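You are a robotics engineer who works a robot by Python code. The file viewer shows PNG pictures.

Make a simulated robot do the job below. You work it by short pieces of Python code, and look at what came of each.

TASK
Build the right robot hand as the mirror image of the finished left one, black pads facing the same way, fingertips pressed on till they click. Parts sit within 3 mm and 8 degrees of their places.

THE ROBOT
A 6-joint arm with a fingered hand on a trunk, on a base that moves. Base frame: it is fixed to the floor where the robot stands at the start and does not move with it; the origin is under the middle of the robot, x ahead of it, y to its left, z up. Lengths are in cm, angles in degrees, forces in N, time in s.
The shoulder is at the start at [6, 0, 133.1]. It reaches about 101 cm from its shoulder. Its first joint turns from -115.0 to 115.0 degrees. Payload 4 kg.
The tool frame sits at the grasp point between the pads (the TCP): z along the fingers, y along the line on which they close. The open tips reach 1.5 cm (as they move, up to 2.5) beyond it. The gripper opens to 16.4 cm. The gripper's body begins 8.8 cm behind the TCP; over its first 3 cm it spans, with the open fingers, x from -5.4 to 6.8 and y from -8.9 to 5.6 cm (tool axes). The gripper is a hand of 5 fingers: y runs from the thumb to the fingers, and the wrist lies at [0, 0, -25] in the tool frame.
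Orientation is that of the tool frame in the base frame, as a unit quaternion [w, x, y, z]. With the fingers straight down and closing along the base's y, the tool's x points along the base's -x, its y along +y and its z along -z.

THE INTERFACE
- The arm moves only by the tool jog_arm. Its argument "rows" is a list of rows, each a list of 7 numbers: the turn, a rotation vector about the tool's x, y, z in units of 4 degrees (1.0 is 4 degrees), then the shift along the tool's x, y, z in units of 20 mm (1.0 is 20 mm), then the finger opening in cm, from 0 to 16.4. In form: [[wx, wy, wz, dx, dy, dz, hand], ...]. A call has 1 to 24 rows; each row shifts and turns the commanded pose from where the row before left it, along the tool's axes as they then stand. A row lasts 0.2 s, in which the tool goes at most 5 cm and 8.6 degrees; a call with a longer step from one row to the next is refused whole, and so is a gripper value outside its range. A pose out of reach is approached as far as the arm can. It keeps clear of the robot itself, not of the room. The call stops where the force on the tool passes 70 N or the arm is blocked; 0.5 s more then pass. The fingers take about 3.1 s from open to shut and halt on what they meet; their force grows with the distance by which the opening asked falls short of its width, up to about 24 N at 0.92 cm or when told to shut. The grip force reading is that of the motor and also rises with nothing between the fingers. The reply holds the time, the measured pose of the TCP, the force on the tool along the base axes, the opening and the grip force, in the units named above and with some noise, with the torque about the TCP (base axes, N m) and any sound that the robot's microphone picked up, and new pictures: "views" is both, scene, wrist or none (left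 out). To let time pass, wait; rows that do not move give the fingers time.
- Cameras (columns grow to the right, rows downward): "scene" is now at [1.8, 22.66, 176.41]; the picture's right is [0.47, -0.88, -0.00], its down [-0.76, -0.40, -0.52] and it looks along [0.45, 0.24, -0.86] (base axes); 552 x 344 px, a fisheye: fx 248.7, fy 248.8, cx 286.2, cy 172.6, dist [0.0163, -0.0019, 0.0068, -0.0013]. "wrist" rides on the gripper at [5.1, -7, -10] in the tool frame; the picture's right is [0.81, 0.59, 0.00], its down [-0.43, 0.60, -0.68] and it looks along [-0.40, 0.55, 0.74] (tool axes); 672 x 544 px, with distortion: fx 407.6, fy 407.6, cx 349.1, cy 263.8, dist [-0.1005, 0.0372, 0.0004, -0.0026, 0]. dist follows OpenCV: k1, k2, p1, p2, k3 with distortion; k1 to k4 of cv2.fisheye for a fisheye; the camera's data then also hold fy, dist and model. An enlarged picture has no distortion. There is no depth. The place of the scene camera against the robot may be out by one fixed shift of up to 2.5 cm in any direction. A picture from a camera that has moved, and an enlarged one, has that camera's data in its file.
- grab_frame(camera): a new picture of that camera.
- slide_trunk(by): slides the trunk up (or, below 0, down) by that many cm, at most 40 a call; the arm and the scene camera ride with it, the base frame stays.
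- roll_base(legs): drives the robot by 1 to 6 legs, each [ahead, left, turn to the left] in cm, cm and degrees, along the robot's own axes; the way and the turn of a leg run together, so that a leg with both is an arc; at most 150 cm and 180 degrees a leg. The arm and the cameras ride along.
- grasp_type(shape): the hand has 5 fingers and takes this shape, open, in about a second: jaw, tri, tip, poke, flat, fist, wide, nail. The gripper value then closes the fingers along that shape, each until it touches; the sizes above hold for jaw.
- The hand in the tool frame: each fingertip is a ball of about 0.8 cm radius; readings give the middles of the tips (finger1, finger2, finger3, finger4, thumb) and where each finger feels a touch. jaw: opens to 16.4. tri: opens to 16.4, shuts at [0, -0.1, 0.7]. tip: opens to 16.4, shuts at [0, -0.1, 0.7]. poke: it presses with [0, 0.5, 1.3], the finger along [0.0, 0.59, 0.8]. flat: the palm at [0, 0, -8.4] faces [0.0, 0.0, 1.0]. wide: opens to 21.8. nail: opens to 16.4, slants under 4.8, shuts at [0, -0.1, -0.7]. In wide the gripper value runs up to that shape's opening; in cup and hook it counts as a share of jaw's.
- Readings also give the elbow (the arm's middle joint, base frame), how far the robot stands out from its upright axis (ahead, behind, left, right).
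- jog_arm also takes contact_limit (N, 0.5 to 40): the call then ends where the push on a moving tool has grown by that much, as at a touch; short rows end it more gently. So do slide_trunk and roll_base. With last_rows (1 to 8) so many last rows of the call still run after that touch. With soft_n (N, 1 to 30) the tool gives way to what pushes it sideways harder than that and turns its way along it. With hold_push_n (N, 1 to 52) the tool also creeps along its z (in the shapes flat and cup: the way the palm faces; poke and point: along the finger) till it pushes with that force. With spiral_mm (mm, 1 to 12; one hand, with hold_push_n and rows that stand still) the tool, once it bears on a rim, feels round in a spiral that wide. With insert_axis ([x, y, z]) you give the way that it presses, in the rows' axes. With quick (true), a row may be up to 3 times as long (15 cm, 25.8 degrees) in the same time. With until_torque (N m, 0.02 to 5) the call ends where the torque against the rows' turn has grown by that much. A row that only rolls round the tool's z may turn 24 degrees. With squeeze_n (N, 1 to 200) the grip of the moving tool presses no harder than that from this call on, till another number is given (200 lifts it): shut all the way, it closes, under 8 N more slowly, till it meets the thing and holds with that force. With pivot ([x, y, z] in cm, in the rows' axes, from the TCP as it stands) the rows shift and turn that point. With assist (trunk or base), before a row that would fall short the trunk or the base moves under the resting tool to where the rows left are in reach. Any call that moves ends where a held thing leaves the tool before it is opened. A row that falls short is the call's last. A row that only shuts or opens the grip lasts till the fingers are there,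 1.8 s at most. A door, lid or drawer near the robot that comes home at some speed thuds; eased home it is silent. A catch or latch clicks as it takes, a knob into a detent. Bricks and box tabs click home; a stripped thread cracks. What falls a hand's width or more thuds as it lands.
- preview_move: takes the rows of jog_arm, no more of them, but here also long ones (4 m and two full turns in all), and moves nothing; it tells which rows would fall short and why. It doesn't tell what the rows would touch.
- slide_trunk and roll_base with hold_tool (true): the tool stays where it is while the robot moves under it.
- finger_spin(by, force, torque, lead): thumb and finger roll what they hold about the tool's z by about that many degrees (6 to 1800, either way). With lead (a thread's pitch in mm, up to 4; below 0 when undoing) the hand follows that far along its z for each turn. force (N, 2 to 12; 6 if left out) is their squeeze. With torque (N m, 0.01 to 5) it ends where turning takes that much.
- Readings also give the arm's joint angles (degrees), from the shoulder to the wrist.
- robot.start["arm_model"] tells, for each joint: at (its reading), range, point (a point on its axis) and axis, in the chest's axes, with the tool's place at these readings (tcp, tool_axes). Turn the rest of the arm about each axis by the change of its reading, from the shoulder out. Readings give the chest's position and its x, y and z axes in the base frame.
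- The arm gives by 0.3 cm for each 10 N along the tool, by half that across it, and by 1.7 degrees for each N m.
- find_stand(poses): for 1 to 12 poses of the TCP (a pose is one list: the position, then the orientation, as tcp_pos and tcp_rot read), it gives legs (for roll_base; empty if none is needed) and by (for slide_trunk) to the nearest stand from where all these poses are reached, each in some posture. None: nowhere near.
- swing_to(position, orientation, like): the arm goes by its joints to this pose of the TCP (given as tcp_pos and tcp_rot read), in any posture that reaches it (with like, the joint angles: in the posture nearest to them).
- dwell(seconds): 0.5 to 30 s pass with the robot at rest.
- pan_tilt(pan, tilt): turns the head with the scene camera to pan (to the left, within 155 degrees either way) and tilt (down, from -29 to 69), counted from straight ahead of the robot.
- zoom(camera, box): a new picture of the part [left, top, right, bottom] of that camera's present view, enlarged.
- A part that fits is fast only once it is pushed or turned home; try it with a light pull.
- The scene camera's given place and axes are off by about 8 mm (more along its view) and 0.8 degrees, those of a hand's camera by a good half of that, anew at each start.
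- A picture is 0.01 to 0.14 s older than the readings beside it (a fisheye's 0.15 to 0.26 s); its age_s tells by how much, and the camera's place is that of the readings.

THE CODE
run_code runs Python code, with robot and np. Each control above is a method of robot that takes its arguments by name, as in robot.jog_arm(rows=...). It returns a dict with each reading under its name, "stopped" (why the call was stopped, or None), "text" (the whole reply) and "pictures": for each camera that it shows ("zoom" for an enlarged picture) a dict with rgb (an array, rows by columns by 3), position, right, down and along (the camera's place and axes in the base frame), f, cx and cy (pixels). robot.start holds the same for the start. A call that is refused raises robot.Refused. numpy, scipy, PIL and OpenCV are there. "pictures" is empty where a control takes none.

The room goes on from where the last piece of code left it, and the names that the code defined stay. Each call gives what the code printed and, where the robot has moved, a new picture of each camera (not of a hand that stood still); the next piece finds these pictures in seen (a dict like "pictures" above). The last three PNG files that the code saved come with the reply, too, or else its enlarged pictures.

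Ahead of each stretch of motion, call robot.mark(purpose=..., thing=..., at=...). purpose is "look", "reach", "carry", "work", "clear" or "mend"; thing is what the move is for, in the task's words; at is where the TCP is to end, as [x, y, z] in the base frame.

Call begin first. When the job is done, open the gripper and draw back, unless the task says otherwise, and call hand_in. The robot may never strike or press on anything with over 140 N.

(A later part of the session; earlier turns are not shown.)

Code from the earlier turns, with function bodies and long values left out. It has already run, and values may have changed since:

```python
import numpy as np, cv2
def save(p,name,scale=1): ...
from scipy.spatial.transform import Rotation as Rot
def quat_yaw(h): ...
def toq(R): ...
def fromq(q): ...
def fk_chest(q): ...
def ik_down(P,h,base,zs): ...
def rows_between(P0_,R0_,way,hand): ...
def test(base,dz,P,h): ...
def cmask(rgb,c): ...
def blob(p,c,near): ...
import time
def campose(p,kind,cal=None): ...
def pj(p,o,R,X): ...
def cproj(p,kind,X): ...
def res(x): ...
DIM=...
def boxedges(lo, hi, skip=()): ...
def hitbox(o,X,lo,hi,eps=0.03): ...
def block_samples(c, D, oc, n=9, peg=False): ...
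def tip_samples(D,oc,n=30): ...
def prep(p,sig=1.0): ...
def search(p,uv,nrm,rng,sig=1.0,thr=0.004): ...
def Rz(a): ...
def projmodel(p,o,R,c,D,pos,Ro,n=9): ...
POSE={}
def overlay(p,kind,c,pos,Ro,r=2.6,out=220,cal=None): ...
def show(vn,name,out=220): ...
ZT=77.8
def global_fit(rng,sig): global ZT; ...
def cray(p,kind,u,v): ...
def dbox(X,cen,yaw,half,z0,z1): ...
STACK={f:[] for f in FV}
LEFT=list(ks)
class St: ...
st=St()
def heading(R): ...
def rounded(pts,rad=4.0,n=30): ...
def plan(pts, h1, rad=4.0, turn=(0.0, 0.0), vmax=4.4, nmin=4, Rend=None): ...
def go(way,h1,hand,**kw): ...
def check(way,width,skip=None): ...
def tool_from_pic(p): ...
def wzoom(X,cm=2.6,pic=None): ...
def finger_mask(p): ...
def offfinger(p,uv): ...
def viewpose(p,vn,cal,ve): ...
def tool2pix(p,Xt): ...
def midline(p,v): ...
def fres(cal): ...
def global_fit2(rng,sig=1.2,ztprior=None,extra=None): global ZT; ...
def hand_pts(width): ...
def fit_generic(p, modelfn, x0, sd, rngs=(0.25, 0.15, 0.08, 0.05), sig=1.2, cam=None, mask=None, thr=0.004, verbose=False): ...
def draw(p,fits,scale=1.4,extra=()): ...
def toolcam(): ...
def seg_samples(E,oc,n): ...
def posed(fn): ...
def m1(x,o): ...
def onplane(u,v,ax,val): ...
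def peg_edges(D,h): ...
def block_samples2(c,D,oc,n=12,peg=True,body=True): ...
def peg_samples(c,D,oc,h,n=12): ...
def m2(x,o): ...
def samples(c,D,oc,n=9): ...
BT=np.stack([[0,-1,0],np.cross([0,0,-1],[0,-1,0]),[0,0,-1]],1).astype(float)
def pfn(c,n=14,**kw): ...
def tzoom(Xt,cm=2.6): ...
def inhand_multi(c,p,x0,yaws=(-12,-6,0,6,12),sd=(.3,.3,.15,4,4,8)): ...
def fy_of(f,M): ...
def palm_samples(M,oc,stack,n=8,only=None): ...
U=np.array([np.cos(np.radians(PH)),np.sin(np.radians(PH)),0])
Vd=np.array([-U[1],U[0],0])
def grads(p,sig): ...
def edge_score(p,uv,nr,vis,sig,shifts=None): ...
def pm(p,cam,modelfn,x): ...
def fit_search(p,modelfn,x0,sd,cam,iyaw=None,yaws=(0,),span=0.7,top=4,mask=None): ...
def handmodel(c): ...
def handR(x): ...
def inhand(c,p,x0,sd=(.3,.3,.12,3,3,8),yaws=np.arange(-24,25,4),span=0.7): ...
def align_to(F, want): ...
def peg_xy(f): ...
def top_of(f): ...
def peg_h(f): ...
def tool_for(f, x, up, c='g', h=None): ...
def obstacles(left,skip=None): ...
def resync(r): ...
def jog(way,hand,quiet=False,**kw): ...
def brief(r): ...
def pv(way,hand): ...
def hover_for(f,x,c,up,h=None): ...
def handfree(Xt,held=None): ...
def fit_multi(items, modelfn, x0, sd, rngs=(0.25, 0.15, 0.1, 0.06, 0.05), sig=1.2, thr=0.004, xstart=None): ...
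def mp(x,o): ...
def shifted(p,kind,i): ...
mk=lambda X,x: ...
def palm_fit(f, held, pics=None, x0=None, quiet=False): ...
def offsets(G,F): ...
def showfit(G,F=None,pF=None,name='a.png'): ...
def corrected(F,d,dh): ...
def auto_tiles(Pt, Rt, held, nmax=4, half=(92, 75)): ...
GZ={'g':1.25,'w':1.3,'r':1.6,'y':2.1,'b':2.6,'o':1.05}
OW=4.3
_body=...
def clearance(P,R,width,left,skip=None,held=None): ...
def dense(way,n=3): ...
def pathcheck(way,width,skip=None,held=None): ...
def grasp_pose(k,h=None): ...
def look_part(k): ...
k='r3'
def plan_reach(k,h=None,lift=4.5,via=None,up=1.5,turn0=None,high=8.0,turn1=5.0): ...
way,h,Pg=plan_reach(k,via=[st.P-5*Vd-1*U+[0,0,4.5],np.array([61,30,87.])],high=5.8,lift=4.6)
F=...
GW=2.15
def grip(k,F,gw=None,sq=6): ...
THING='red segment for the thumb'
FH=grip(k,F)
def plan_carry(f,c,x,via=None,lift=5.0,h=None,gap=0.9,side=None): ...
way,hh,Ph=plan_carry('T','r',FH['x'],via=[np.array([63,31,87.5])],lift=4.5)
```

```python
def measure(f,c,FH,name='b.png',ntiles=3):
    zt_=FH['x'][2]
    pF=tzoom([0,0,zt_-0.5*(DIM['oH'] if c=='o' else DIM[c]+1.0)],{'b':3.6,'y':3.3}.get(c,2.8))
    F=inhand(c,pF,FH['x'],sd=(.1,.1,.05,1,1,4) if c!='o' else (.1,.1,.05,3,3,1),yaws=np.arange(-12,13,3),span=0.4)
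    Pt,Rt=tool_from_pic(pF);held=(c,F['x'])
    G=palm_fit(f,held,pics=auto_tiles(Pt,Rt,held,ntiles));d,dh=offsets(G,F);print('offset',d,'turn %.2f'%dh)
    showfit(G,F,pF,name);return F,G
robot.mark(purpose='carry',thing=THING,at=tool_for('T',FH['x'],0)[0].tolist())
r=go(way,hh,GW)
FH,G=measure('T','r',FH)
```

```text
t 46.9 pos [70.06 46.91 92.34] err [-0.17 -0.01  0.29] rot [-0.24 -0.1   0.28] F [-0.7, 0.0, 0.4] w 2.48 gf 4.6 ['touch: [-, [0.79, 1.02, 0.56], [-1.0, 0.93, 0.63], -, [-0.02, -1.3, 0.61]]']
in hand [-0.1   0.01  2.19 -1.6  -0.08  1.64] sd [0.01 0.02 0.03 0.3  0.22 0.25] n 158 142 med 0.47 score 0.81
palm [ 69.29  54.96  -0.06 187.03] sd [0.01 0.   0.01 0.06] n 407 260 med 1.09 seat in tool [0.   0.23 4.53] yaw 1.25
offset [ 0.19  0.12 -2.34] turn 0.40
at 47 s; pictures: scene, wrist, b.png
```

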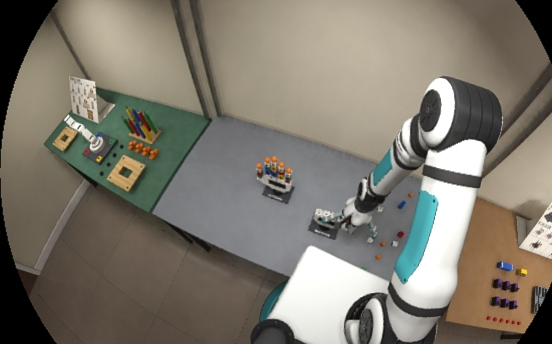

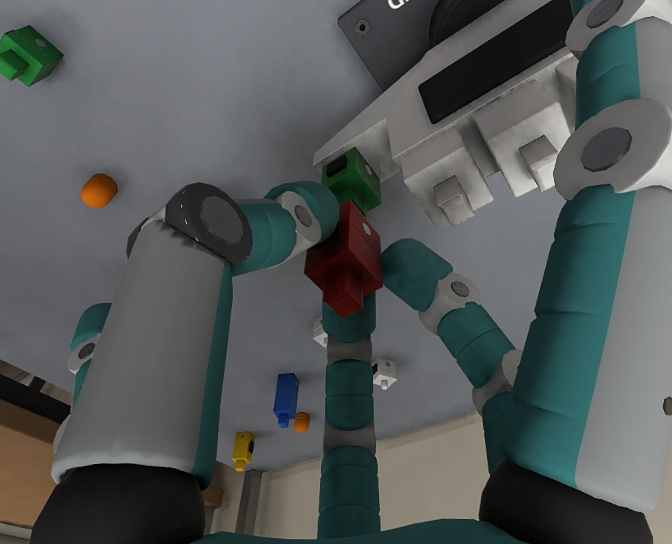

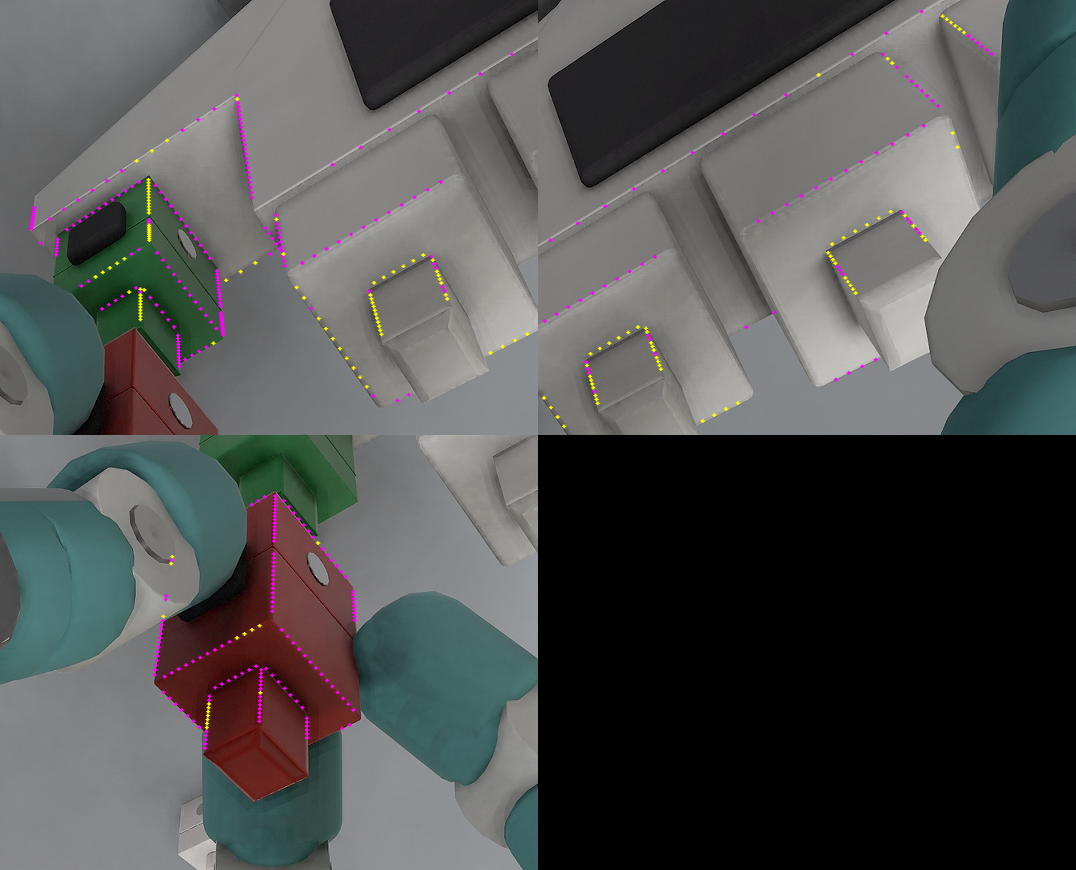

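```python
def top_fit(f,G,held):
    if not STACK[f]: return G['seat'],G['yaw'],None
    c=STACK[f][-1];Pt,Rt=G['Pt'],G['Rt'];base=G['seat']+Rt.T@[0,0,-DIM[c]]
    p=tzoom(G['seat']+[0,0,0.4*DIM[c]-0.3],{'b':2.9,'y':2.6}.get(c,2.2))
    tl=np.degrees(Rot.from_matrix(Rt.T@Rz(G['x'][3])@BT.T).as_rotvec())
    x0=np.r_[base,tl[0],tl[1],G['yaw']]
    F=fit_generic(p,handmodel(c),x0,(.08,.08,.04,.7,.7,2),cam=toolcam(),rngs=(.12,.08,.05,.04),mask=lambda X,uv:handfree(X,held),thr=0.005)
    seat=F['x'][:3]+handR(F['x'])@[0,0,DIM[c]];F['pic']=p
    print('top block',F['x'],'n',F['n'],F['inl'],'med %.2f'%F['med'],'seat',seat,'vs',G['seat'])
    return seat,F['x'][5],F
def insert(f,c,FH,G,gw=None,lim=2.5,over=0.35,check=True):
    gw=gw or GW
    seat,yaw,T=top_fit(f,G,(c,FH['x']))
    if np.linalg.norm(seat-G['seat'])>0.2: seat,yaw=G['seat'],G['yaw'];print('top fit ignored')
    d=G['Rt']@(seat-FH['x'][:3]);dh=0 if c=='o' else FH['x'][5]-yaw
    assert np.linalg.norm(d[:2])<0.6 and abs(dh)<6,(d,dh)
    Ps,Rs=corrected(FH,d,dh);z0=-d[2];ph=peg_h(f)
    zs=[z0-(z0-ph-0.3)*0.5,ph+0.3,ph+0.12,ph-0.05,ph-0.25]+list(np.arange(ph-0.5,0.2,-0.25))+list(np.arange(0.1,-over-0.01,-0.15))
    robot.mark(purpose='carry',thing=THING,at=Ps.tolist())
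    r=jog([(Ps+[0,0,z],Rs) for z in zs],gw,contact_limit=lim);st.h=heading(st.R);print('over seat (commanded)',(st.P-Ps)[2].round(2))
    F,G2=measure(f,c,FH,'c.png',2)
    return r,F,G2,Ps
r,F,G2,Ps=insert('T','r',FH,G)
```

```text
top block [0.02 0.22 6.6  0.5  0.13 2.09] n 162 143 med 0.50 seat [0.01 0.24 4.52] vs [0.   0.23 4.53]
t 48.7 pos [70.4  47.13 90.99] err [-0.04  0.07  0.32] rot [-0.32 -0.02  0.08] F [0.4, 0.7, 1.2] w 2.58 gf 5.0 ['touch: [-, [0.72, 0.97, 0.55], [-1.07, 0.86, 0.58], -, [-0.08, -1.35, 0.65]]', "stopped in row 6: the force on the tool changed by as much as was asked; the commanded pose now lies on the row's line, as far along as the tool got"]
over seat (commanded) 0.95
in hand [-0.17  0.08  2.16  0.49  0.05  1.75] sd [0.02 0.03 0.03 0.45 0.32 0.27] n 143 118 med 0.62 score 0.76
palm [ 69.23  55.     0.07 186.87] sd [0.01 0.   0.01 0.07] n 342 242 med 0.98 seat in tool [-0.04 -0.17  3.26] yaw 0.80
offset [-0.27  0.1  -1.11] turn 0.95
at 49 s; pictures: scene, wrist, c.png
```

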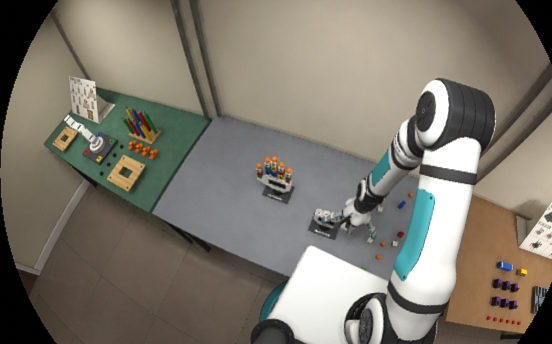

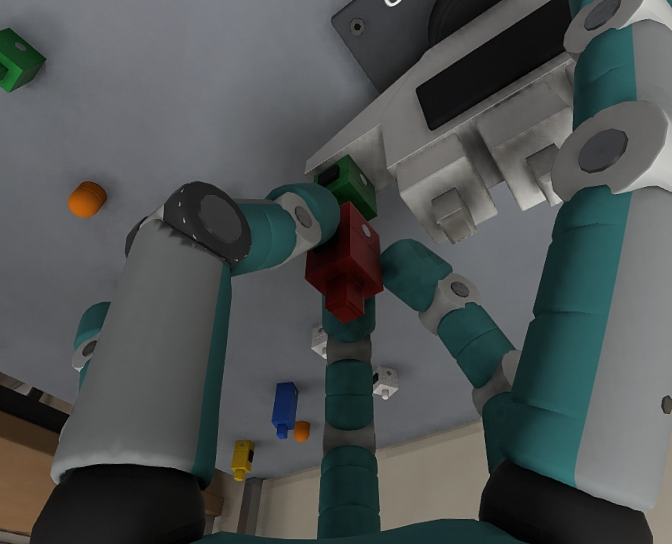

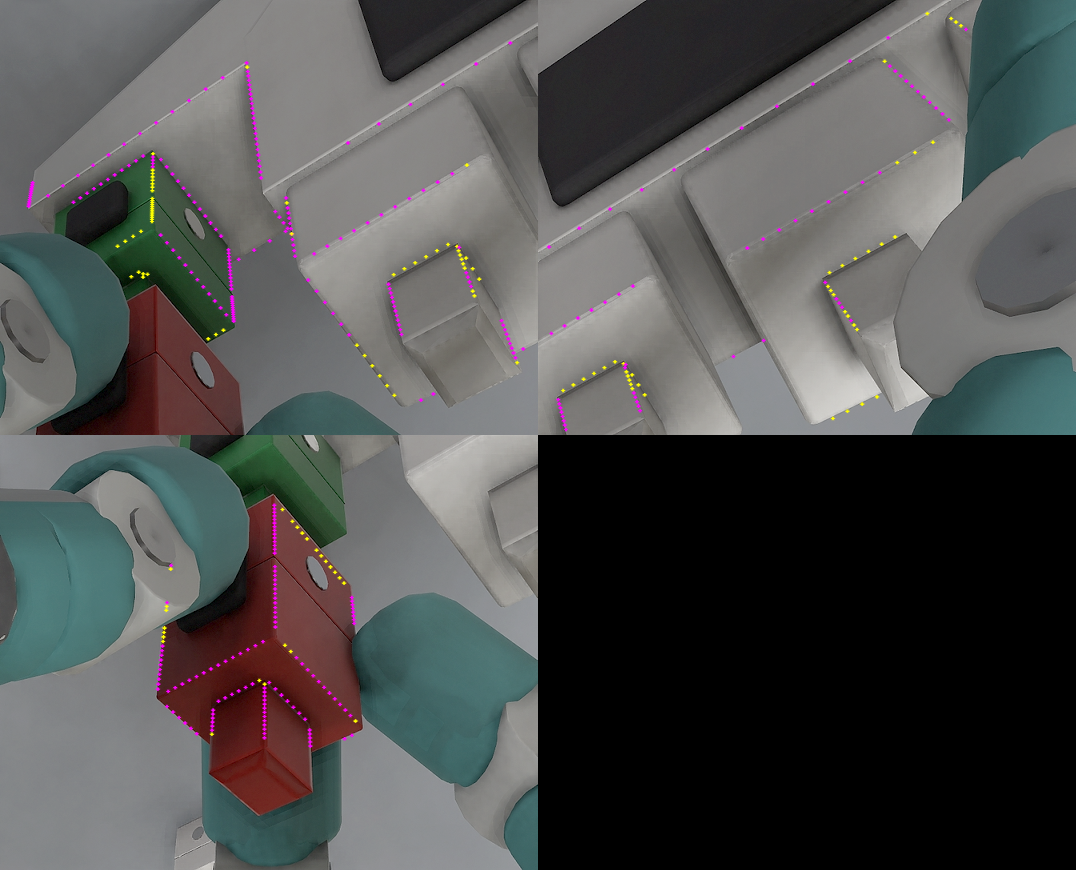

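```python
def target(f,c,F,G):
    seat,yaw,T=top_fit(f,G,(c,F['x']))
    if np.linalg.norm(seat-G['seat'])>0.2: seat,yaw=G['seat'],G['yaw'];print('top fit ignored')
    d=G['Rt']@(seat-F['x'][:3]);dh=0 if c=='o' else F['x'][5]-0.5*(yaw+G['yaw'])
    print('=> offset',d,'turn %.2f'%dh);return d,dh
def nudge(f,c,F,G,gap=0.22,gw=None):
    d,dh=target(f,c,F,G);assert np.linalg.norm(d[:2])<0.7 and abs(dh)<8
    Ps,Rs=corrected(F,d,dh if abs(dh)>0.5 else 0);Pn=Ps+[0,0,peg_h(f)+gap]
    way=[(Pn,Rs)]*2
    if Pn[2]>st.P[2]+0.05: way=[(np.r_[st.P[:2],Pn[2]+0.1],st.R)]+way
    r=jog(way,gw or GW);st.h=heading(st.R);return measure(f,c,F)
robot.mark(purpose='mend',thing=THING,at=(Ps+[-0.27,0.1,0]).tolist())
FH,G=nudge('T','r',F,G2);d,dh=target('T','r',FH,G)
```

```text
top block [-0.04 -0.17  5.33  1.28  0.19  1.62] n 107 97 med 0.32 seat [-0.05 -0.12  3.25] vs [-0.04 -0.17  3.26]
=> offset [-0.22  0.1  -1.1 ] turn 0.54
t 49.5 pos [70.13 47.32 91.17] err [-0.09  0.17  0.17] rot [-0.33  0.14  0.11] F [0.2, -0.8, -0.5] w 2.48 gf 4.2 ['touch: [-, [0.73, 1.1, 0.63], [-1.06, 1.0, 0.54], -, [-0.01, -1.3, 0.56]]']
in hand [-0.18 -0.02  2.14  3.09 -1.53  2.88] sd [0.02 0.02 0.03 0.38 0.23 0.27] n 146 136 med 0.53 score 0.85
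palm [ 69.23  55.01  -0.03 186.87] sd [0.01 0.   0.01 0.07] n 391 249 med 0.95 seat in tool [-0.25  0.07  3.54] yaw 1.30
offset [ 0.09 -0.06 -1.4 ] turn 1.58
top block [-0.24  0.08  5.62  0.2   0.29  2.12] n 103 100 med 0.37 seat [-0.25  0.09  3.54] vs [-0.25  0.07  3.54]
=> offset [ 0.11 -0.06 -1.4 ] turn 1.17
at 50 s; pictures: scene, wrist, b.png
```

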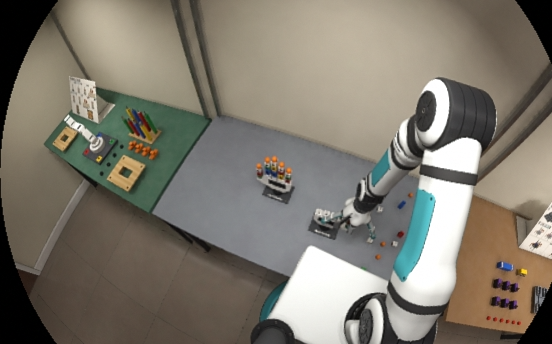

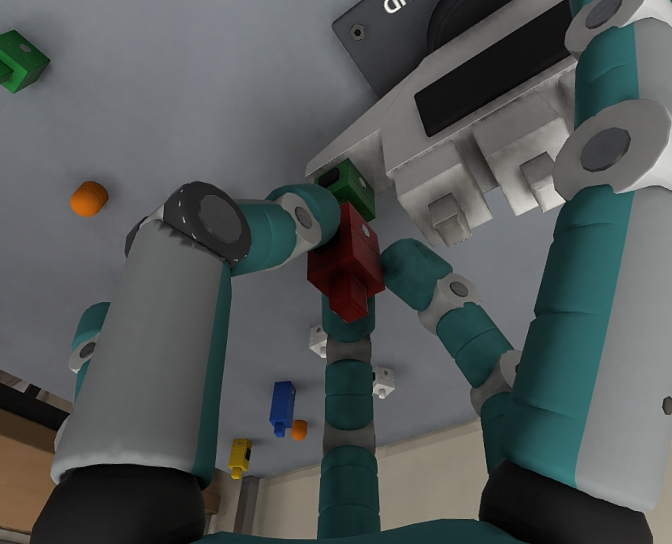

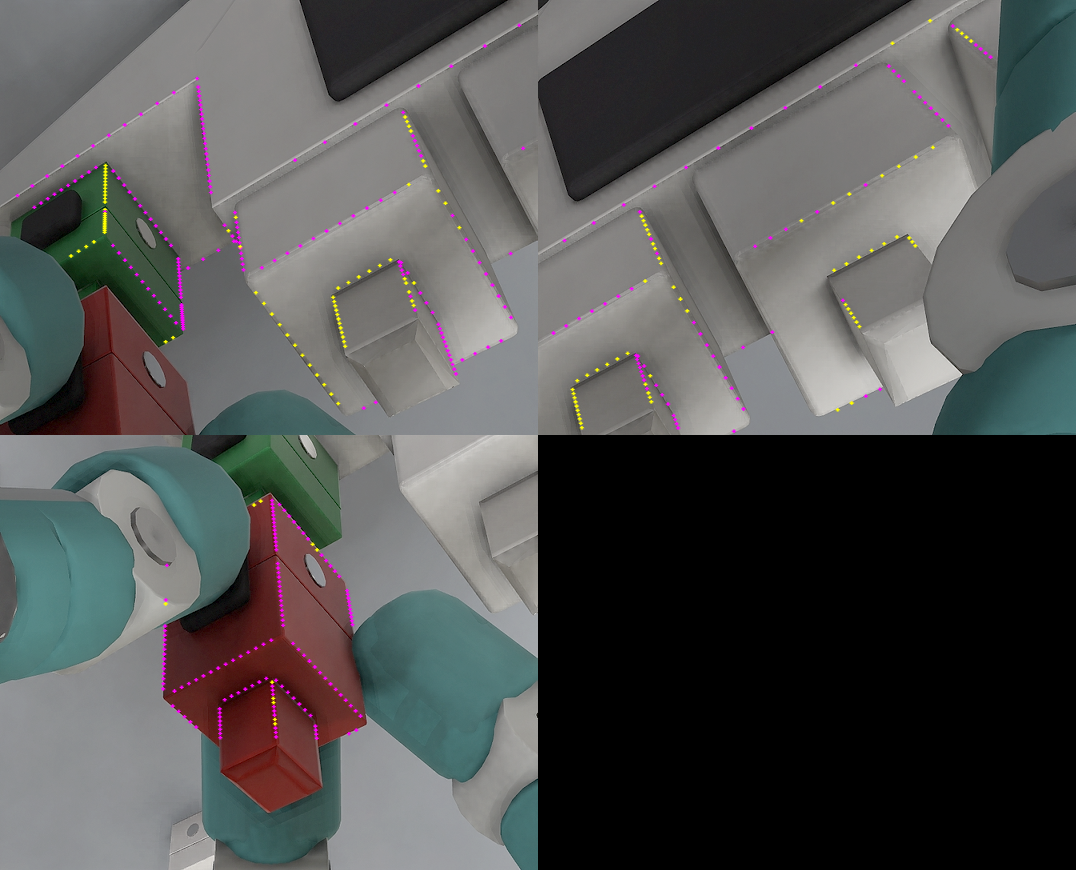

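```python
def descend(f,c,F,d,dh,gw=None,lim=2.5,over=0.3):
    gw=gw or GW
    Ps,Rs=corrected(F,d,dh if abs(dh)>0.5 else 0);z0=-d[2];ph=peg_h(f)
    ax=Rs@handR(F['x'])@[0,0,1.];lean=ax*(F['x'][2]-0.65);lean[2]=0     # grip point against the mouth
    zs=[z for z in (z0-0.04,ph+0.1,ph-0.03,ph-0.16) if z<z0]+list(np.arange(ph-0.35,0.2,-0.22))+list(np.arange(0.1,-over-0.01,-0.13))
    way=[(Ps+[0,0,z]-lean*np.clip((ph-0.25-z)/0.6,0,1),Rs) for z in zs]
    robot.mark(purpose='carry',thing=THING,at=Ps.tolist())
    r=jog(way,gw,contact_limit=lim);st.h=heading(st.R);print('over seat (commanded)',(st.P-Ps)[2].round(2))
    F2,G2=measure(f,c,F,'c.png',2)
    return r,F2,G2,Ps
r,F,G2,Ps=descend('T','r',FH,d*[0.9,0.9,1],dh)
```

```text
t 52.3 pos [70.29 47.13 89.96] err [0.05 0.09 0.52] rot [-0.51  0.28  0.01] F [-0.8, -0.7, 0.4] w 2.39 gf 5.2 ['touch: [-, [0.74, 0.99, 0.65], [-1.04, 0.87, 0.57], -, [0.01, -1.37, 0.54]]', "stopped in row 11: the force on the tool changed by as much as was asked; the commanded pose now lies on the row's line, as far along as the tool got"]
over seat (commanded) -0.16
in hand [-0.17 -0.04  2.11  1.36  0.17  3.68] sd [0.01 0.02 0.03 0.34 0.22 0.27] n 153 126 med 0.59 score 0.82
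palm [ 69.25  54.94   0.04 186.9 ] sd [0.01 0.   0.02 0.09] n 227 142 med 0.82 seat in tool [-0.18 -0.04  2.24] yaw 2.41
offset [-0.   -0.01 -0.13] turn 1.27
at 52 s; pictures: scene, wrist, c.png
```

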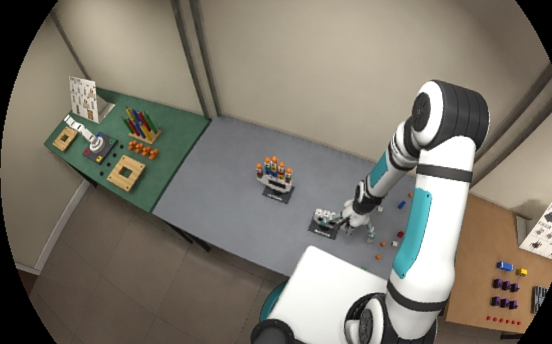

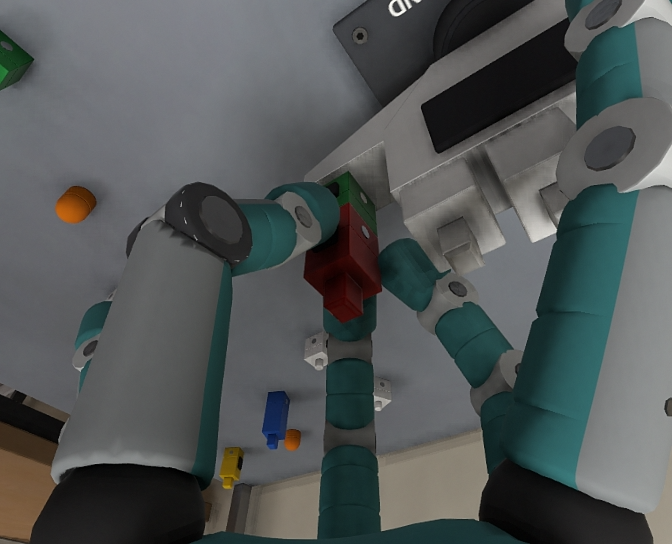

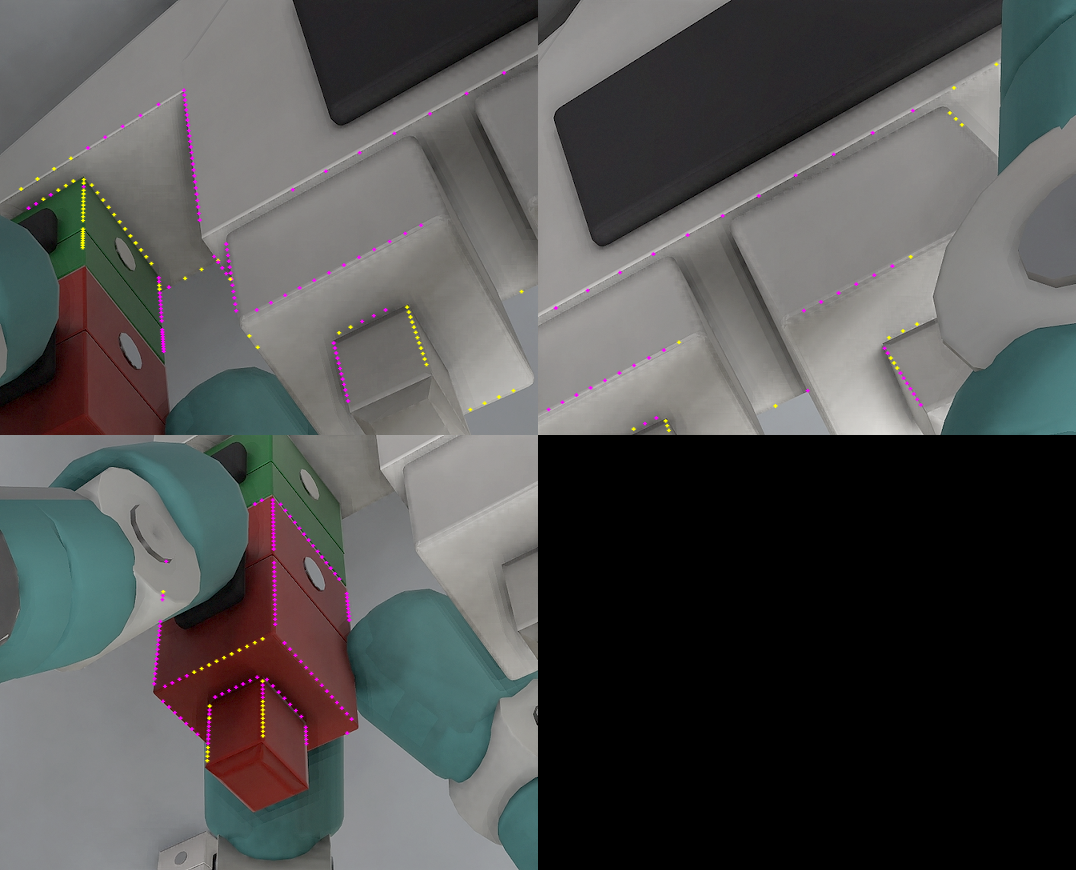

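```python
def hand_pts(width):
    r=width/2+0.8;out=[]
    t=np.linspace(0,1,9)[:,None]
    act=[(r,0.65),(r+3.2,-3.8),(4.2,-9.3)];idl=[[(11.7,-1.0),(8.7,-5.0),(4.2,-9.3)],[(10.2,0.1),(8.2,-4.6),(4.2,-9.3)]]
    for ang,pts in [(-90,act),(54,act),(126,act)]+[(a,q) for a in(-18.2,198.2) for q in idl]:
        e=np.array([np.cos(np.radians(ang)),np.sin(np.radians(ang)),0]);Q=[e*a+[0,0,b] for a,b in pts]
        out.append(np.c_[Q[0]+(Q[1]-Q[0])*t,0.92+0.2*t]);out.append(np.c_[Q[1]+(Q[2]-Q[1])*t,1.12+0*t])
    return np.vstack(out)
def release(f,c,wopen=3.7,name='c.png'):
    robot.mark(purpose='clear',thing=THING,at=(st.P+[0,0,4]).tolist())
    r=jog([(st.P,st.R)],wopen)
    pF=tzoom([0,0,1.2],3.4);Pt,Rt=tool_from_pic(pF)
    st.P=0.5*(Pt+np.array(r['tcp_pos']))
    G=palm_fit(f,(c,FH['x']),pics=auto_tiles(Pt,Rt,(c,FH['x']),3),quiet=True)
    F=inhand(c,pF,np.r_[G['seat'],0,0,G['yaw']],sd=(.1,.1,.1,2,2,4),yaws=(-3,0,3),span=0.25)
    print('released: seat minus mouth',*offsets(G,F));save(draw(pF,[F]),name)
    STACK[f].append(c)
FH=F;release('T','r')
def options():
    for k in LEFT:
        if k[0]=='o': print(k,[(h,clearance(grasp_pose(k,h)[0],quat_yaw(h),OW,LEFT,k)[0]) for h in range(-45,61,15)])
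        else: Pg,h=grasp_pose(k);print(k,round(h),clearance(Pg,quat_yaw(h),OW,LEFT,k))
options()
```

```text
t 53.8 pos [70.17 47.1  89.88] err [-0.07  0.06  0.44] rot [-0.5   0.12  0.01] F [0.2, 0.5, 0.1] w 3.78 gf 0.1 ['mean force: [-0.13, -0.11, 0.25]']
in hand [-0.09 -0.04  2.13 -0.08  0.37  4.18] sd [0.01 0.02 0.03 0.28 0.23 0.24] n 187 163 med 0.33 score 0.91
released: seat minus mouth [ 0.    0.01 -0.06] 1.685356803118407
w1 34 (1.74, 'o1')
w2 -82 (0.63, 'w1')
w3 75 (0.06, 'g3')
w4 -77 (-0.35, 'o3')
w5 -162 (3.74, 'b2')
b1 163 (2.2, 'w1')
b2 -125 (2.07, 'w5')
y1 -108 (1.55, 'y2')
y2 3 (1.85, 'y1')
r1 41 (-0.07, 'r2')
r2 -102 (-0.18, 'o3')
g1 -125 (3.66, 'r1')
g3 9 (2.37, 'o4')
o1 [(-45, 1.57), (-30, 0.88), (-15, 0.77), (0, 1.01), (15, -0.31), (30, -1.21), (45, -1.29), (60, -0.18)]
o2 [(-45, 0.08), (-30, -0.49), (-15, -2.4), (0, -2.36), (15, -1.31), (30, -2.29), (45, -1.46), (60, 0.59)]
o3 [(-45, -0.5), (-30, -0.79), (-15, -0.31), (0, 0.27), (15, 0.41), (30, 1.16), (45, 0.6), (60, -0.76)]
o4 [(-45, 0.31), (-30, 0.29), (-15, 0.65), (0, 1.54), (15, 0.64), (30, 0.29), (45, -0.95), (60, 0.33)]
o5 [(-45, 0.64), (-30, 1.72), (-15, 1.51), (0, 0.33), (15, 0.27), (30, 0.78), (45, 1.99), (60, 1.58)]
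at 54 s; pictures: scene, wrist, c.png
```

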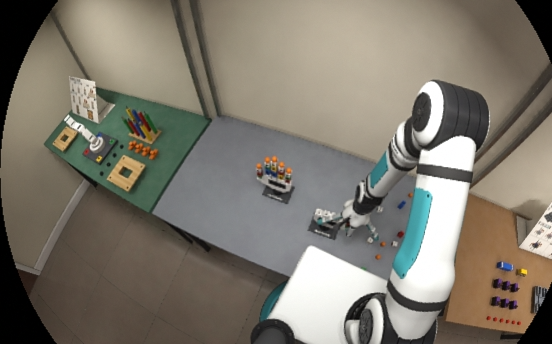

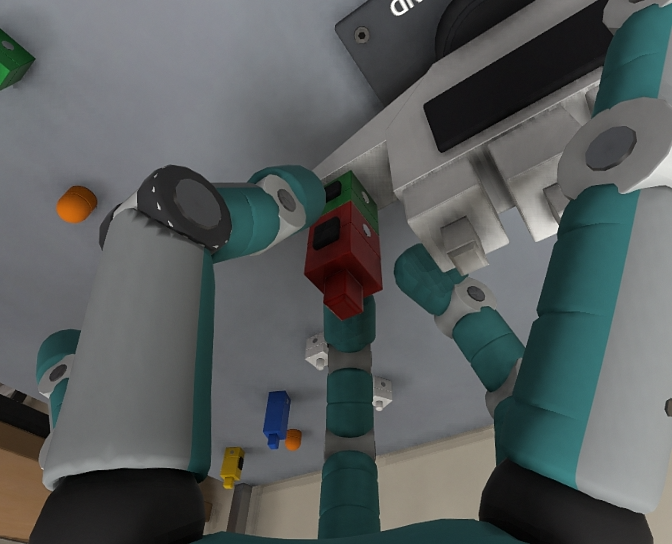

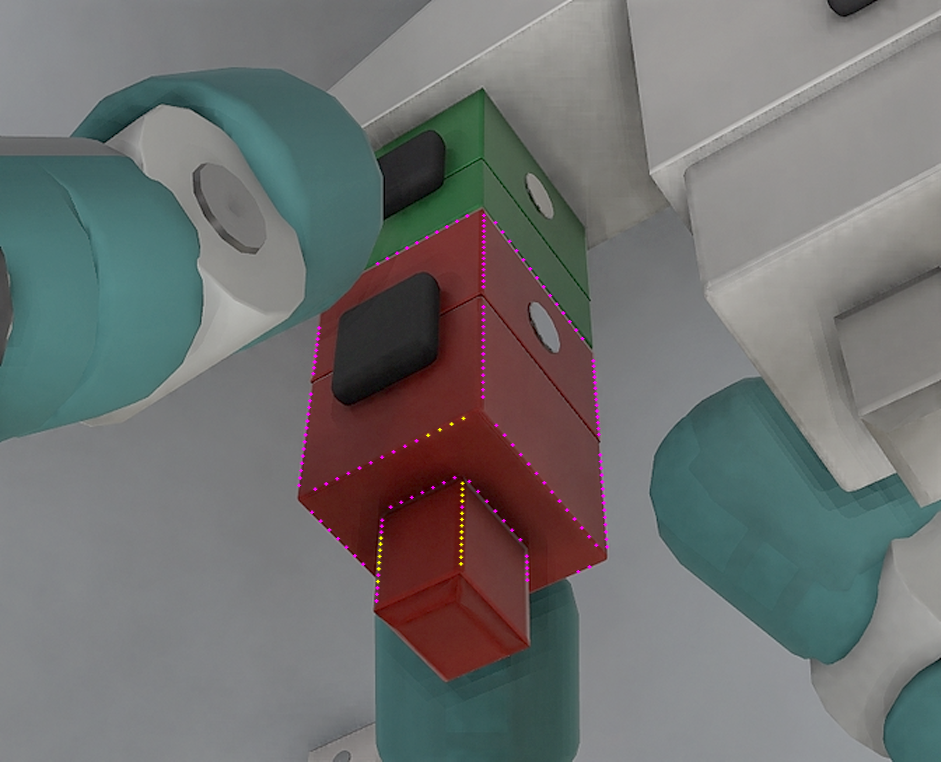

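```python
def do_reach(k,thing,h=None,skip=(),minc=0.4,**kw):
    global THING
    way,h,Pg=plan_reach(k,h,**kw);pc=pathcheck(way,OW,list(skip)+[k]);pk_=pathcheck(way[3:],OW)[0];print(len(way),'rows, heading %.1f'%h,pc,pk_)
    if pc[0][0]<minc or pk_[0]<0.3 or not pv(way,OW): print('NOT MOVED');return None
    THING=thing;robot.mark(purpose='reach',thing=thing,at=Pg.tolist())
    r=go(way,h,[st.w,st.w]+[OW]*(len(way)-2))
    if 'out of reach' in r['text'] or r['stopped']: return None
    p,F=look_part(k);save(draw(p,[F]),'a.png');return F
k='w1'
F=do_reach(k,'white segment for the thumb',skip=['fT','pT'],lift=5.0,via=[st.P+4*U-2*Vd+[0,0,5.2]])
```

```text
12 rows, heading 33.9 ((0.3, 'palm'), [0.47, 2.35, 1.33, 1.97, 3.84, 6.17, 6.03, 4.45, 3.74, 2.78, 2.53, 2.53]) (-0.69, 'pM')
NOT MOVED
at 54 s; pictures: none, as the robot has not moved
```

```python
def reachable(P):
    d=np.array(P)+[0,0,25]-[36.5,35.05,133.05];D=np.linalg.norm(d);return 30.0<D<75.9
def fastclear(way,width,skip,held):
    H=np.vstack([hand_pts(width),_body])
    if held is not None:
        c,x=held;hh=DIM['oH'] if c=='o' else DIM[c]
        H=np.vstack([H,[[x[0]+a,x[1]+b,x[2]-z,0.15] for a in(-.8,0,.8) for b in(-.9,0,.9) for z in(0.15,hh/2,hh)]])
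    Dn=dense(way);X=np.vstack([H[:,:3]@R.T+P for P,R in Dn]);rad=np.tile(H[:,3],len(Dn));best=np.full(len(X),9.)
    for n,c,y,hf,z0,z1 in obstacles(LEFT):
        if n in skip: continue
        m=(X[:,2]<z1+6)&(np.abs(X[:,0]-c[0])<hf[0]+hf[1]+6)&(np.abs(X[:,1]-c[1])<hf[0]+hf[1]+6)
        if m.any(): best[m]=np.minimum(best[m],dbox(X[m],c,y,hf,z0,z1)-rad[m])
    return best.reshape(len(Dn),-1).min(1),np.array([P for P,R in Dn])
def best_path(cands,width,skip,held,need=2.0):
    res=[]
    for way in cands:
        if not all(reachable(P) for P,R in dense(way)): continue
        c,Pd=fastclear(way,width,skip,held)
        ds=np.linalg.norm(Pd-st.P,axis=1);de=np.linalg.norm(Pd-way[-1][0],axis=1)
        hs=np.linalg.norm((Pd-st.P)[:,:2],axis=1);he=np.linalg.norm((Pd-way[-1][0])[:,:2],axis=1)
        req=np.minimum(need,0.15+1.0*np.minimum(hs,he))
        bad=np.maximum(0,req-c).max();L=np.linalg.norm(np.diff(np.vstack([st.P,Pd]),axis=0),axis=1).sum()
        res.append((L+len(way)*1.0+60*bad,bad,L,way,c))
    res.sort(key=lambda a:a[0]);return res[0]
def do_reach(k,thing,h=None,up=1.5):
    global THING
    Pg,h=grasp_pose(k,h);cands=[];dirn=(Pg-st.P)*[1,1,0];dirn/=np.linalg.norm(dirn)
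    for lift in (4.5,6,8,10.5):
        for via in (None,-6*Vd,-6*Vd-3*U,-10*Vd-1*U,8*dirn,14*dirn):
            for high in (6,9):
                A=st.P+[0,0,lift];pts=[A]+([] if via is None else [A+via])+[Pg+[0,0,high],Pg+[0,0,up]]
                way=plan(pts,h,rad=[2.5]+([] if via is None else [6])+[3.5],turn=(lift+1,high-up));way.append(way[-1]);cands.append(way)
    cost,bad,L,way,c=best_path(cands,OW-0.5,[],None)
    print(len(way),'rows, heading %.1f'%h,'len %.0f'%L,'bad %.2f'%bad,c[2::3].round(1),'at grasp',clearance(Pg,quat_yaw(h),OW,LEFT,k))
    if bad>0.5 or c.min()<0.15 or not pv(way,OW): print('NOT MOVED');return None
    THING=thing;robot.mark(purpose='reach',thing=thing,at=Pg.tolist())
    r=go(way,h,[st.w]*3+[OW]*(len(way)-3))
    if 'out of reach' in r['text'] or r['stopped']: return None
    p,F=look_part(k);save(draw(p,[F]),'a.png');return F
t0=time.time()
F=do_reach(k,'white segment for the thumb');print(time.time()-t0)
```

```text
12 rows, heading 33.9 len 38 bad 0.00 [0.3 2.  2.5 2.5 4.  5.6 8.3 3.7 2.7 1.3 0.6 0.6] at grasp (1.74, 'o1')
t 56.7 pos [95.6  37.41 81.31] err [ 0.07  0.13 -0.03] rot [-0.3   0.16  0.17] F [-0.1, -0.8, -0.4] w 4.42 gf 0.1 []
in hand [-0.02 -0.14  3.44 -0.52  0.14 -0.76] sd [0.01 0.02 0.03 0.2  0.19 0.25] n 180 174 med 0.69 score 0.94
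6.517470121383667
at 57 s; pictures: scene, wrist, a.png
```

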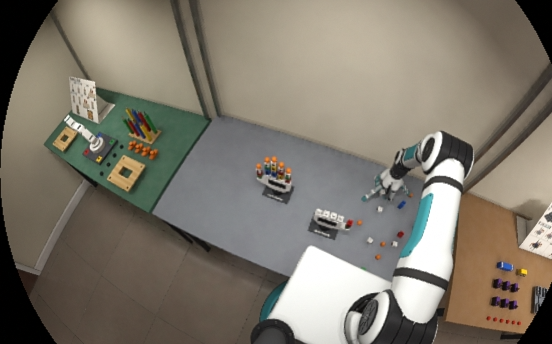

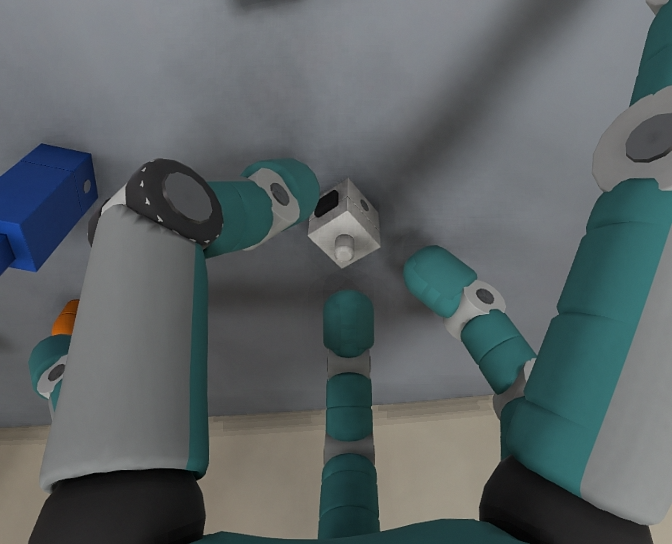

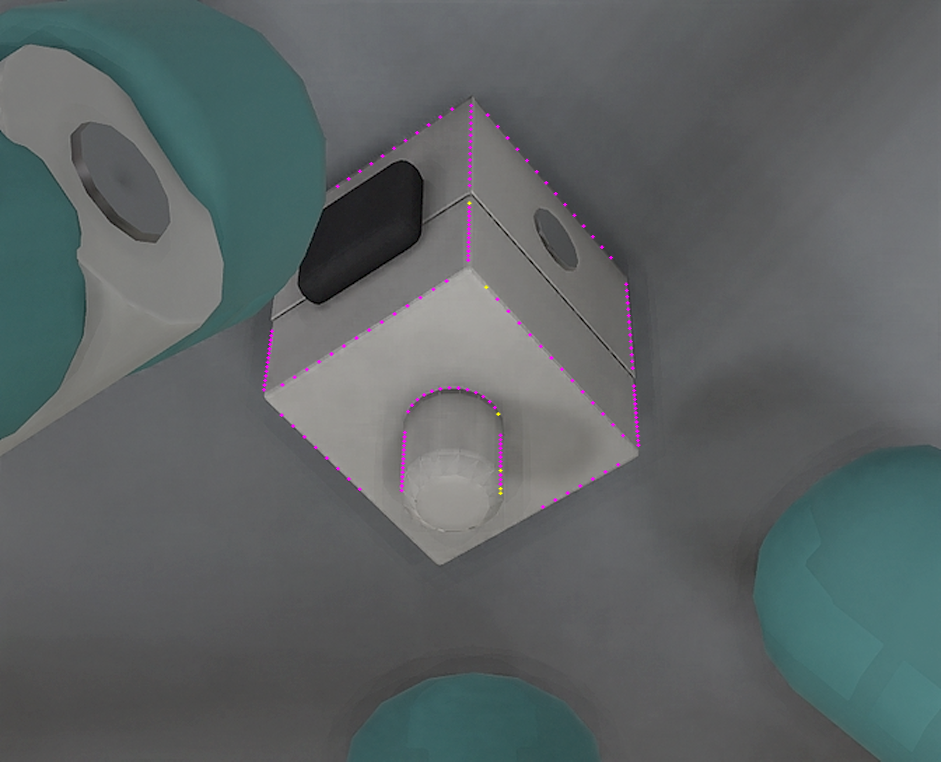

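```python
p=tzoom([0,0,GZ['w']+0.65+1.5-0.5*(DIM['w']+1.0)],2.7);o,R=toolcam()
for hh_ in (0.7,0.8,0.9,1.0): print(hh_,pj(p,o,R,(F['x'][:3]+handR(F['x'])@[0,0,DIM['w']+hh_])[None])*1.4)
DIM['g']=2.1;DIM['r']=2.79
def do_carry(f,c,FH,gap=0.55,h=None,gw=None):
    gw=gw or GW;x=FH['x'];Ph,Rh=hover_for(f,x,c,peg_h(f)+gap,h);hh=heading(Rh);hh=st.h+((hh-st.h+180)%360-180)
    if abs(hh-heading(Rh))>90: hh=heading(Rh)
    cands=[];dirn=(st.P-Ph)*[1,1,0];dirn/=np.linalg.norm(dirn)
    for lift in (4.5,7,10):
        for via in (None,-6*Vd,-6*Vd-3*U,-11*Vd-1*U,7*dirn,13*dirn):
            for high in (2.5,4.5,7):
                B=Ph+[0,0,high];pts=[st.P+[0,0,lift]]+([] if via is None else [B+via])+[B,Ph]
                way=plan(pts,hh,rad=[3.5]+([] if via is None else [6])+[2.5],turn=(lift*0.7,high+2),vmax=4.2);way+=[way[-1]]*2;cands.append(way)
    cost,bad,L,way,c_=best_path(cands,2.3,[],(c,x))
    Ps,Rs=tool_for(f,x*[1,1,1,0,0,1],0,c,h)
    print(len(way),'rows, heading %.1f'%hh,'len %.0f'%L,'bad %.2f'%bad,c_[2::3].round(1),'seated',clearance(Ps,Rs,2.3,LEFT,['f'+f,'p'+f,'k'+f]),clearance(Ps,Rs,3.7,LEFT,['f'+f,'p'+f,'k'+f]))
    if bad>0.5 or c_.min()<-0.05 or not pv(way,gw): print('NOT MOVED');return None,None
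    robot.mark(purpose='carry',thing=THING,at=Ps.tolist())
    r=go(way,hh,gw)
    if 'out of reach' in r['text'] or r['stopped']: return None,None
    return measure(f,c,FH)
FH=grip(k,F)
if abs(FH['x'][5])<5 and FH['score']>0.6:
    F,G=do_carry('T','w',FH)
    if F is not None: FH=F;d,dh=target('T','w',FH,G)
```

```text
0.7 [[450.45 490.59]]
0.8 [[450.18 500.4 ]]
0.9 [[449.91 510.32]]
1.0 [[449.63 520.35]]
t 59.2 pos [95.57 37.19 79.89] err [ 0.12 -0.01  0.03] rot [-0.35  0.31 -0.08] F [0.4, 0.4, -0.2] w 2.41 gf 4.4 ['mean force: [-0.19, 0.01, 0.14]', 'touch: [-, [1.05, 1.03, 0.56], [-0.72, 1.13, 0.59], -, [0.0, -1.14, 0.65]]']
[[10.36, -3.47, -0.28], [1.24, 1.61, 0.61], [-1.04, 1.6, 0.68], [-10.53, -3.38, -0.48], [-0.06, -1.8, 0.64]]
in hand [ 0.17  0.11  1.88 -1.95  1.18 -3.11] sd [0.02 0.02 0.04 0.37 0.26 0.31] n 143 117 med 0.47 score 0.81
13 rows, heading 3.7 len 37 bad 0.00 [2.4 2.5 3.  9.  8.3 6.9 5.3 3.5 3.1 1.7 0.6 0.6 0.6] seated (1.27, 'kR') (1.22, 'kI')
t 62.3 pos [70.28 46.7  94.32] err [0.11 0.03 0.12] rot [0.   0.   0.02] F [-0.5, -0.3, 0.0] w 2.18 gf 0.8 ['mean force: [0.26, -0.12, 0.28]', 'touch: [-, [1.08, 1.12, 0.54], [-0.24, 1.25, 0.55], -, [0.21, -1.02, 0.54]]']
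in hand [  0.41   0.25   1.89  -0.32   0.69 -14.65] sd [0.01 0.02 0.03 0.34 0.25 0.26] n 142 118 med 0.46 score 0.84
palm [ 69.16  54.94  -0.04 186.79] sd [0.01 0.   0.01 0.04] n 565 367 med 1.01 seat in tool [ 0.25 -0.04  3.69] yaw -3.05
offset [-0.28 -0.18 -1.8 ] turn -11.61
top block [ 0.24 -0.02  6.47 -0.15 -0.03 -1.28] n 144 134 med 0.33 seat [ 0.24 -0.03  3.68] vs [ 0.25 -0.04  3.69]
=> offset [-0.27 -0.19 -1.79] turn -12.49
at 62 s; pictures: scene, wrist, b.png
```

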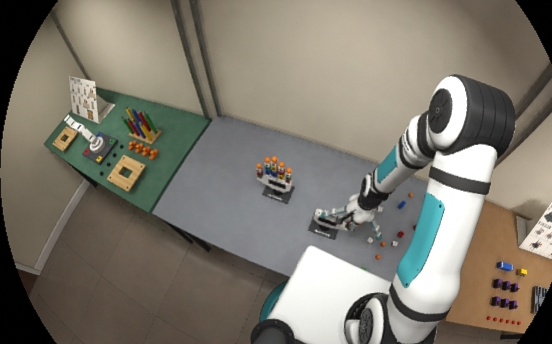

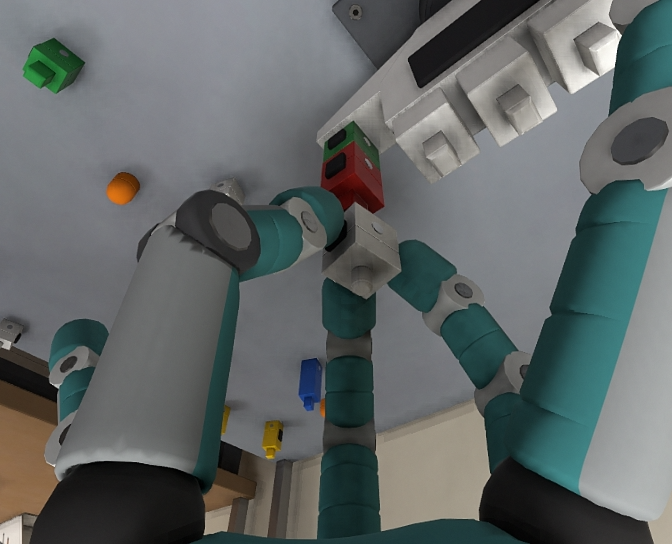

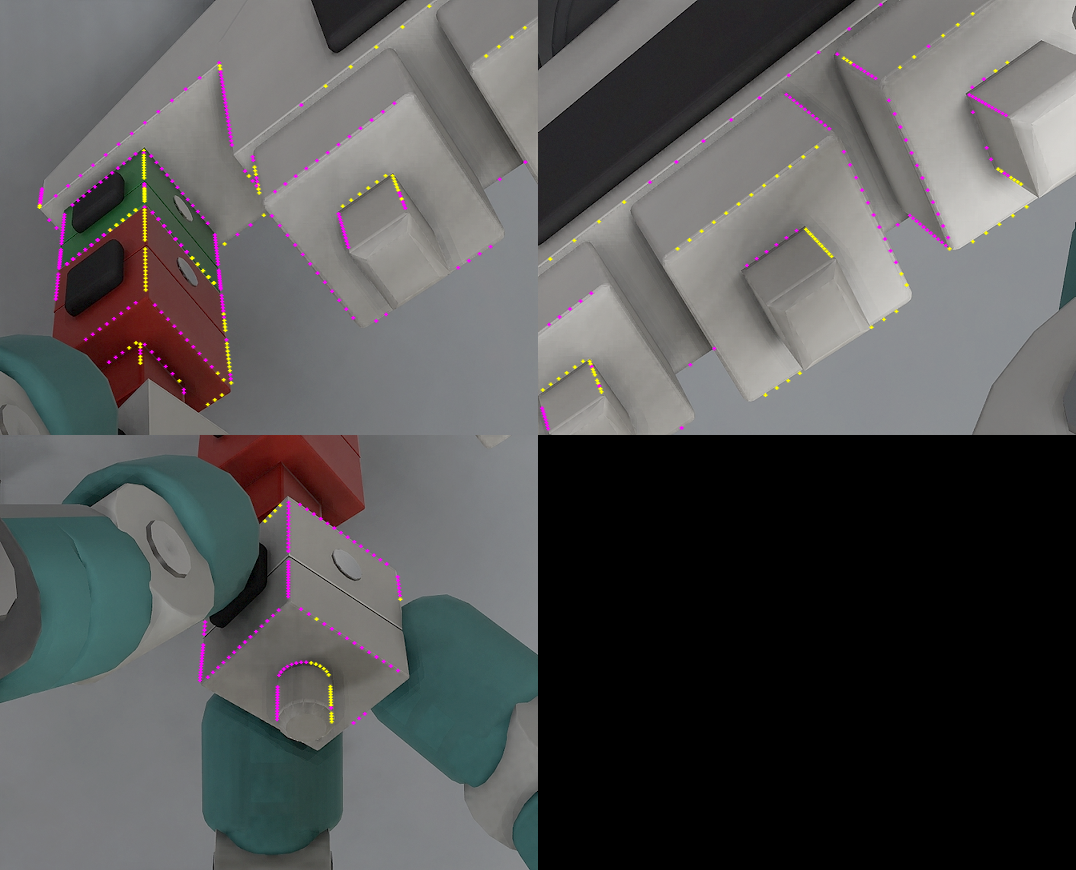

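```python
DIM['wh']=0.82;DIM['wr']=0.34
x=FH['x']*[1,1,1,0,0,1]
for tw in (0,-3,-5):
    xx=x+[0,0,0,0,0,tw]
    print(tw,[(up,clearance(*tool_for('T',xx,up),2.2,LEFT,['fT','pT','kT'])) for up in (1.5,1.0,0.7,0.4,0.2,0)])
print(st.last['fingertips'])
```

```text
0 [(1.5, (0.92, 'pR')), (1.0, (0.44, 'pR')), (0.7, (0.17, 'pR')), (0.4, (-0.09, 'pR')), (0.2, (-0.25, 'pR')), (0, (-0.37, 'pR'))]
-3 [(1.5, (0.86, 'pR')), (1.0, (0.36, 'pR')), (0.7, (0.06, 'pR')), (0.4, (-0.24, 'pR')), (0.2, (-0.44, 'pR')), (0, (-0.64, 'pR'))]
-5 [(1.5, (0.86, 'pR')), (1.0, (0.36, 'pR')), (0.7, (0.06, 'pR')), (0.4, (-0.24, 'pR')), (0.2, (-0.44, 'pR')), (0, (-0.64, 'pR'))]
[[10.53, -3.43, -0.35], [1.19, 1.67, 0.64], [-0.99, 1.33, 0.7], [-10.53, -3.38, -0.48], [0.01, -1.69, 0.64]]
at 62 s; pictures: none, as the robot has not moved
```

```python
def nudge(f,c,F,G,gap=0.22,gw=None):
    d,dh=target(f,c,F,G);assert np.linalg.norm(d[:2])<0.8 and abs(dh)<22
    if abs(dh)<0.5: dh=0
    n=max(1,int(np.ceil(abs(dh)/4)));way=[];mouth=st.P+st.R@F['x'][:3];goal=mouth+d+[0,0,peg_h(f)+gap]
    if goal[2]>mouth[2]+0.05:
        mouth[2]=goal[2]+0.1;way.append((mouth-st.R@F['x'][:3],st.R))
    for t in np.arange(1,n+1)/n:
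        Rn=Rz(dh*t)@st.R;way.append((mouth+(goal-mouth)*t-Rn@F['x'][:3],Rn))
    way+=[way[-1]]*2
    r=jog(way,gw or GW);st.h=heading(st.R);return measure(f,c,F)
def target(f,c,F,G):
    seat,yaw,T=top_fit(f,G,(c,F['x']))
    if np.linalg.norm(seat-G['seat'])>0.25: seat,yaw=G['seat'],G['yaw'];print('top fit ignored')
    d=G['Rt']@(seat-F['x'][:3]);dh=0 if c=='o' else F['x'][5]-(0.35*yaw+0.65*G['yaw'])
    print('=> offset',d,'turn %.2f'%dh);return d,dh
robot.mark(purpose='carry',thing=THING,at=tool_for('T',x,0)[0].tolist())
FH,G=nudge('T','w',FH,G,gap=0.25);d,dh=target('T','w',FH,G);print(st.last['fingertips'])
```

```text
top block [ 0.24 -0.02  6.47 -0.15 -0.02 -1.29] n 144 134 med 0.34 seat [ 0.24 -0.03  3.68] vs [ 0.25 -0.04  3.69]
=> offset [-0.27 -0.19 -1.79] turn -12.22
t 64.0 pos [69.83 46.57 93.82] err [ 0.01  0.03 -0.04] rot [-0.25 -0.06  0.08] F [-1.1, -0.2, -0.5] w 2.34 gf 3.0 ['mean force: [-0.22, 0.03, 0.02]', 'touch: [-, [0.95, 1.15, 0.61], -, -, [0.23, -1.02, 0.6]]']
in hand [  0.43   0.2    1.88   0.59   2.05 -13.92] sd [0.01 0.02 0.03 0.33 0.25 0.25] n 142 131 med 0.41 score 0.81
palm [ 69.22  54.88   0.05 186.74] sd [0.01 0.   0.01 0.05] n 647 460 med 0.84 seat in tool [0.44 0.25 3.3 ] yaw -15.26
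offset [ 0.05 -0.   -1.42] turn 1.34
top block [  0.43   0.27   6.09  -0.22   0.16 -13.24] n 130 118 med 0.46 seat [0.43 0.26 3.3 ] vs [0.44 0.25 3.3 ]
=> offset [ 0.06 -0.02 -1.43] turn 0.63
[[10.86, -3.61, -0.68], [1.21, 1.83, 0.64], [-0.99, 1.33, 0.7], [-10.82, -3.53, -0.59], [0.01, -1.69, 0.64]]
at 64 s; pictures: scene, wrist, b.png
```

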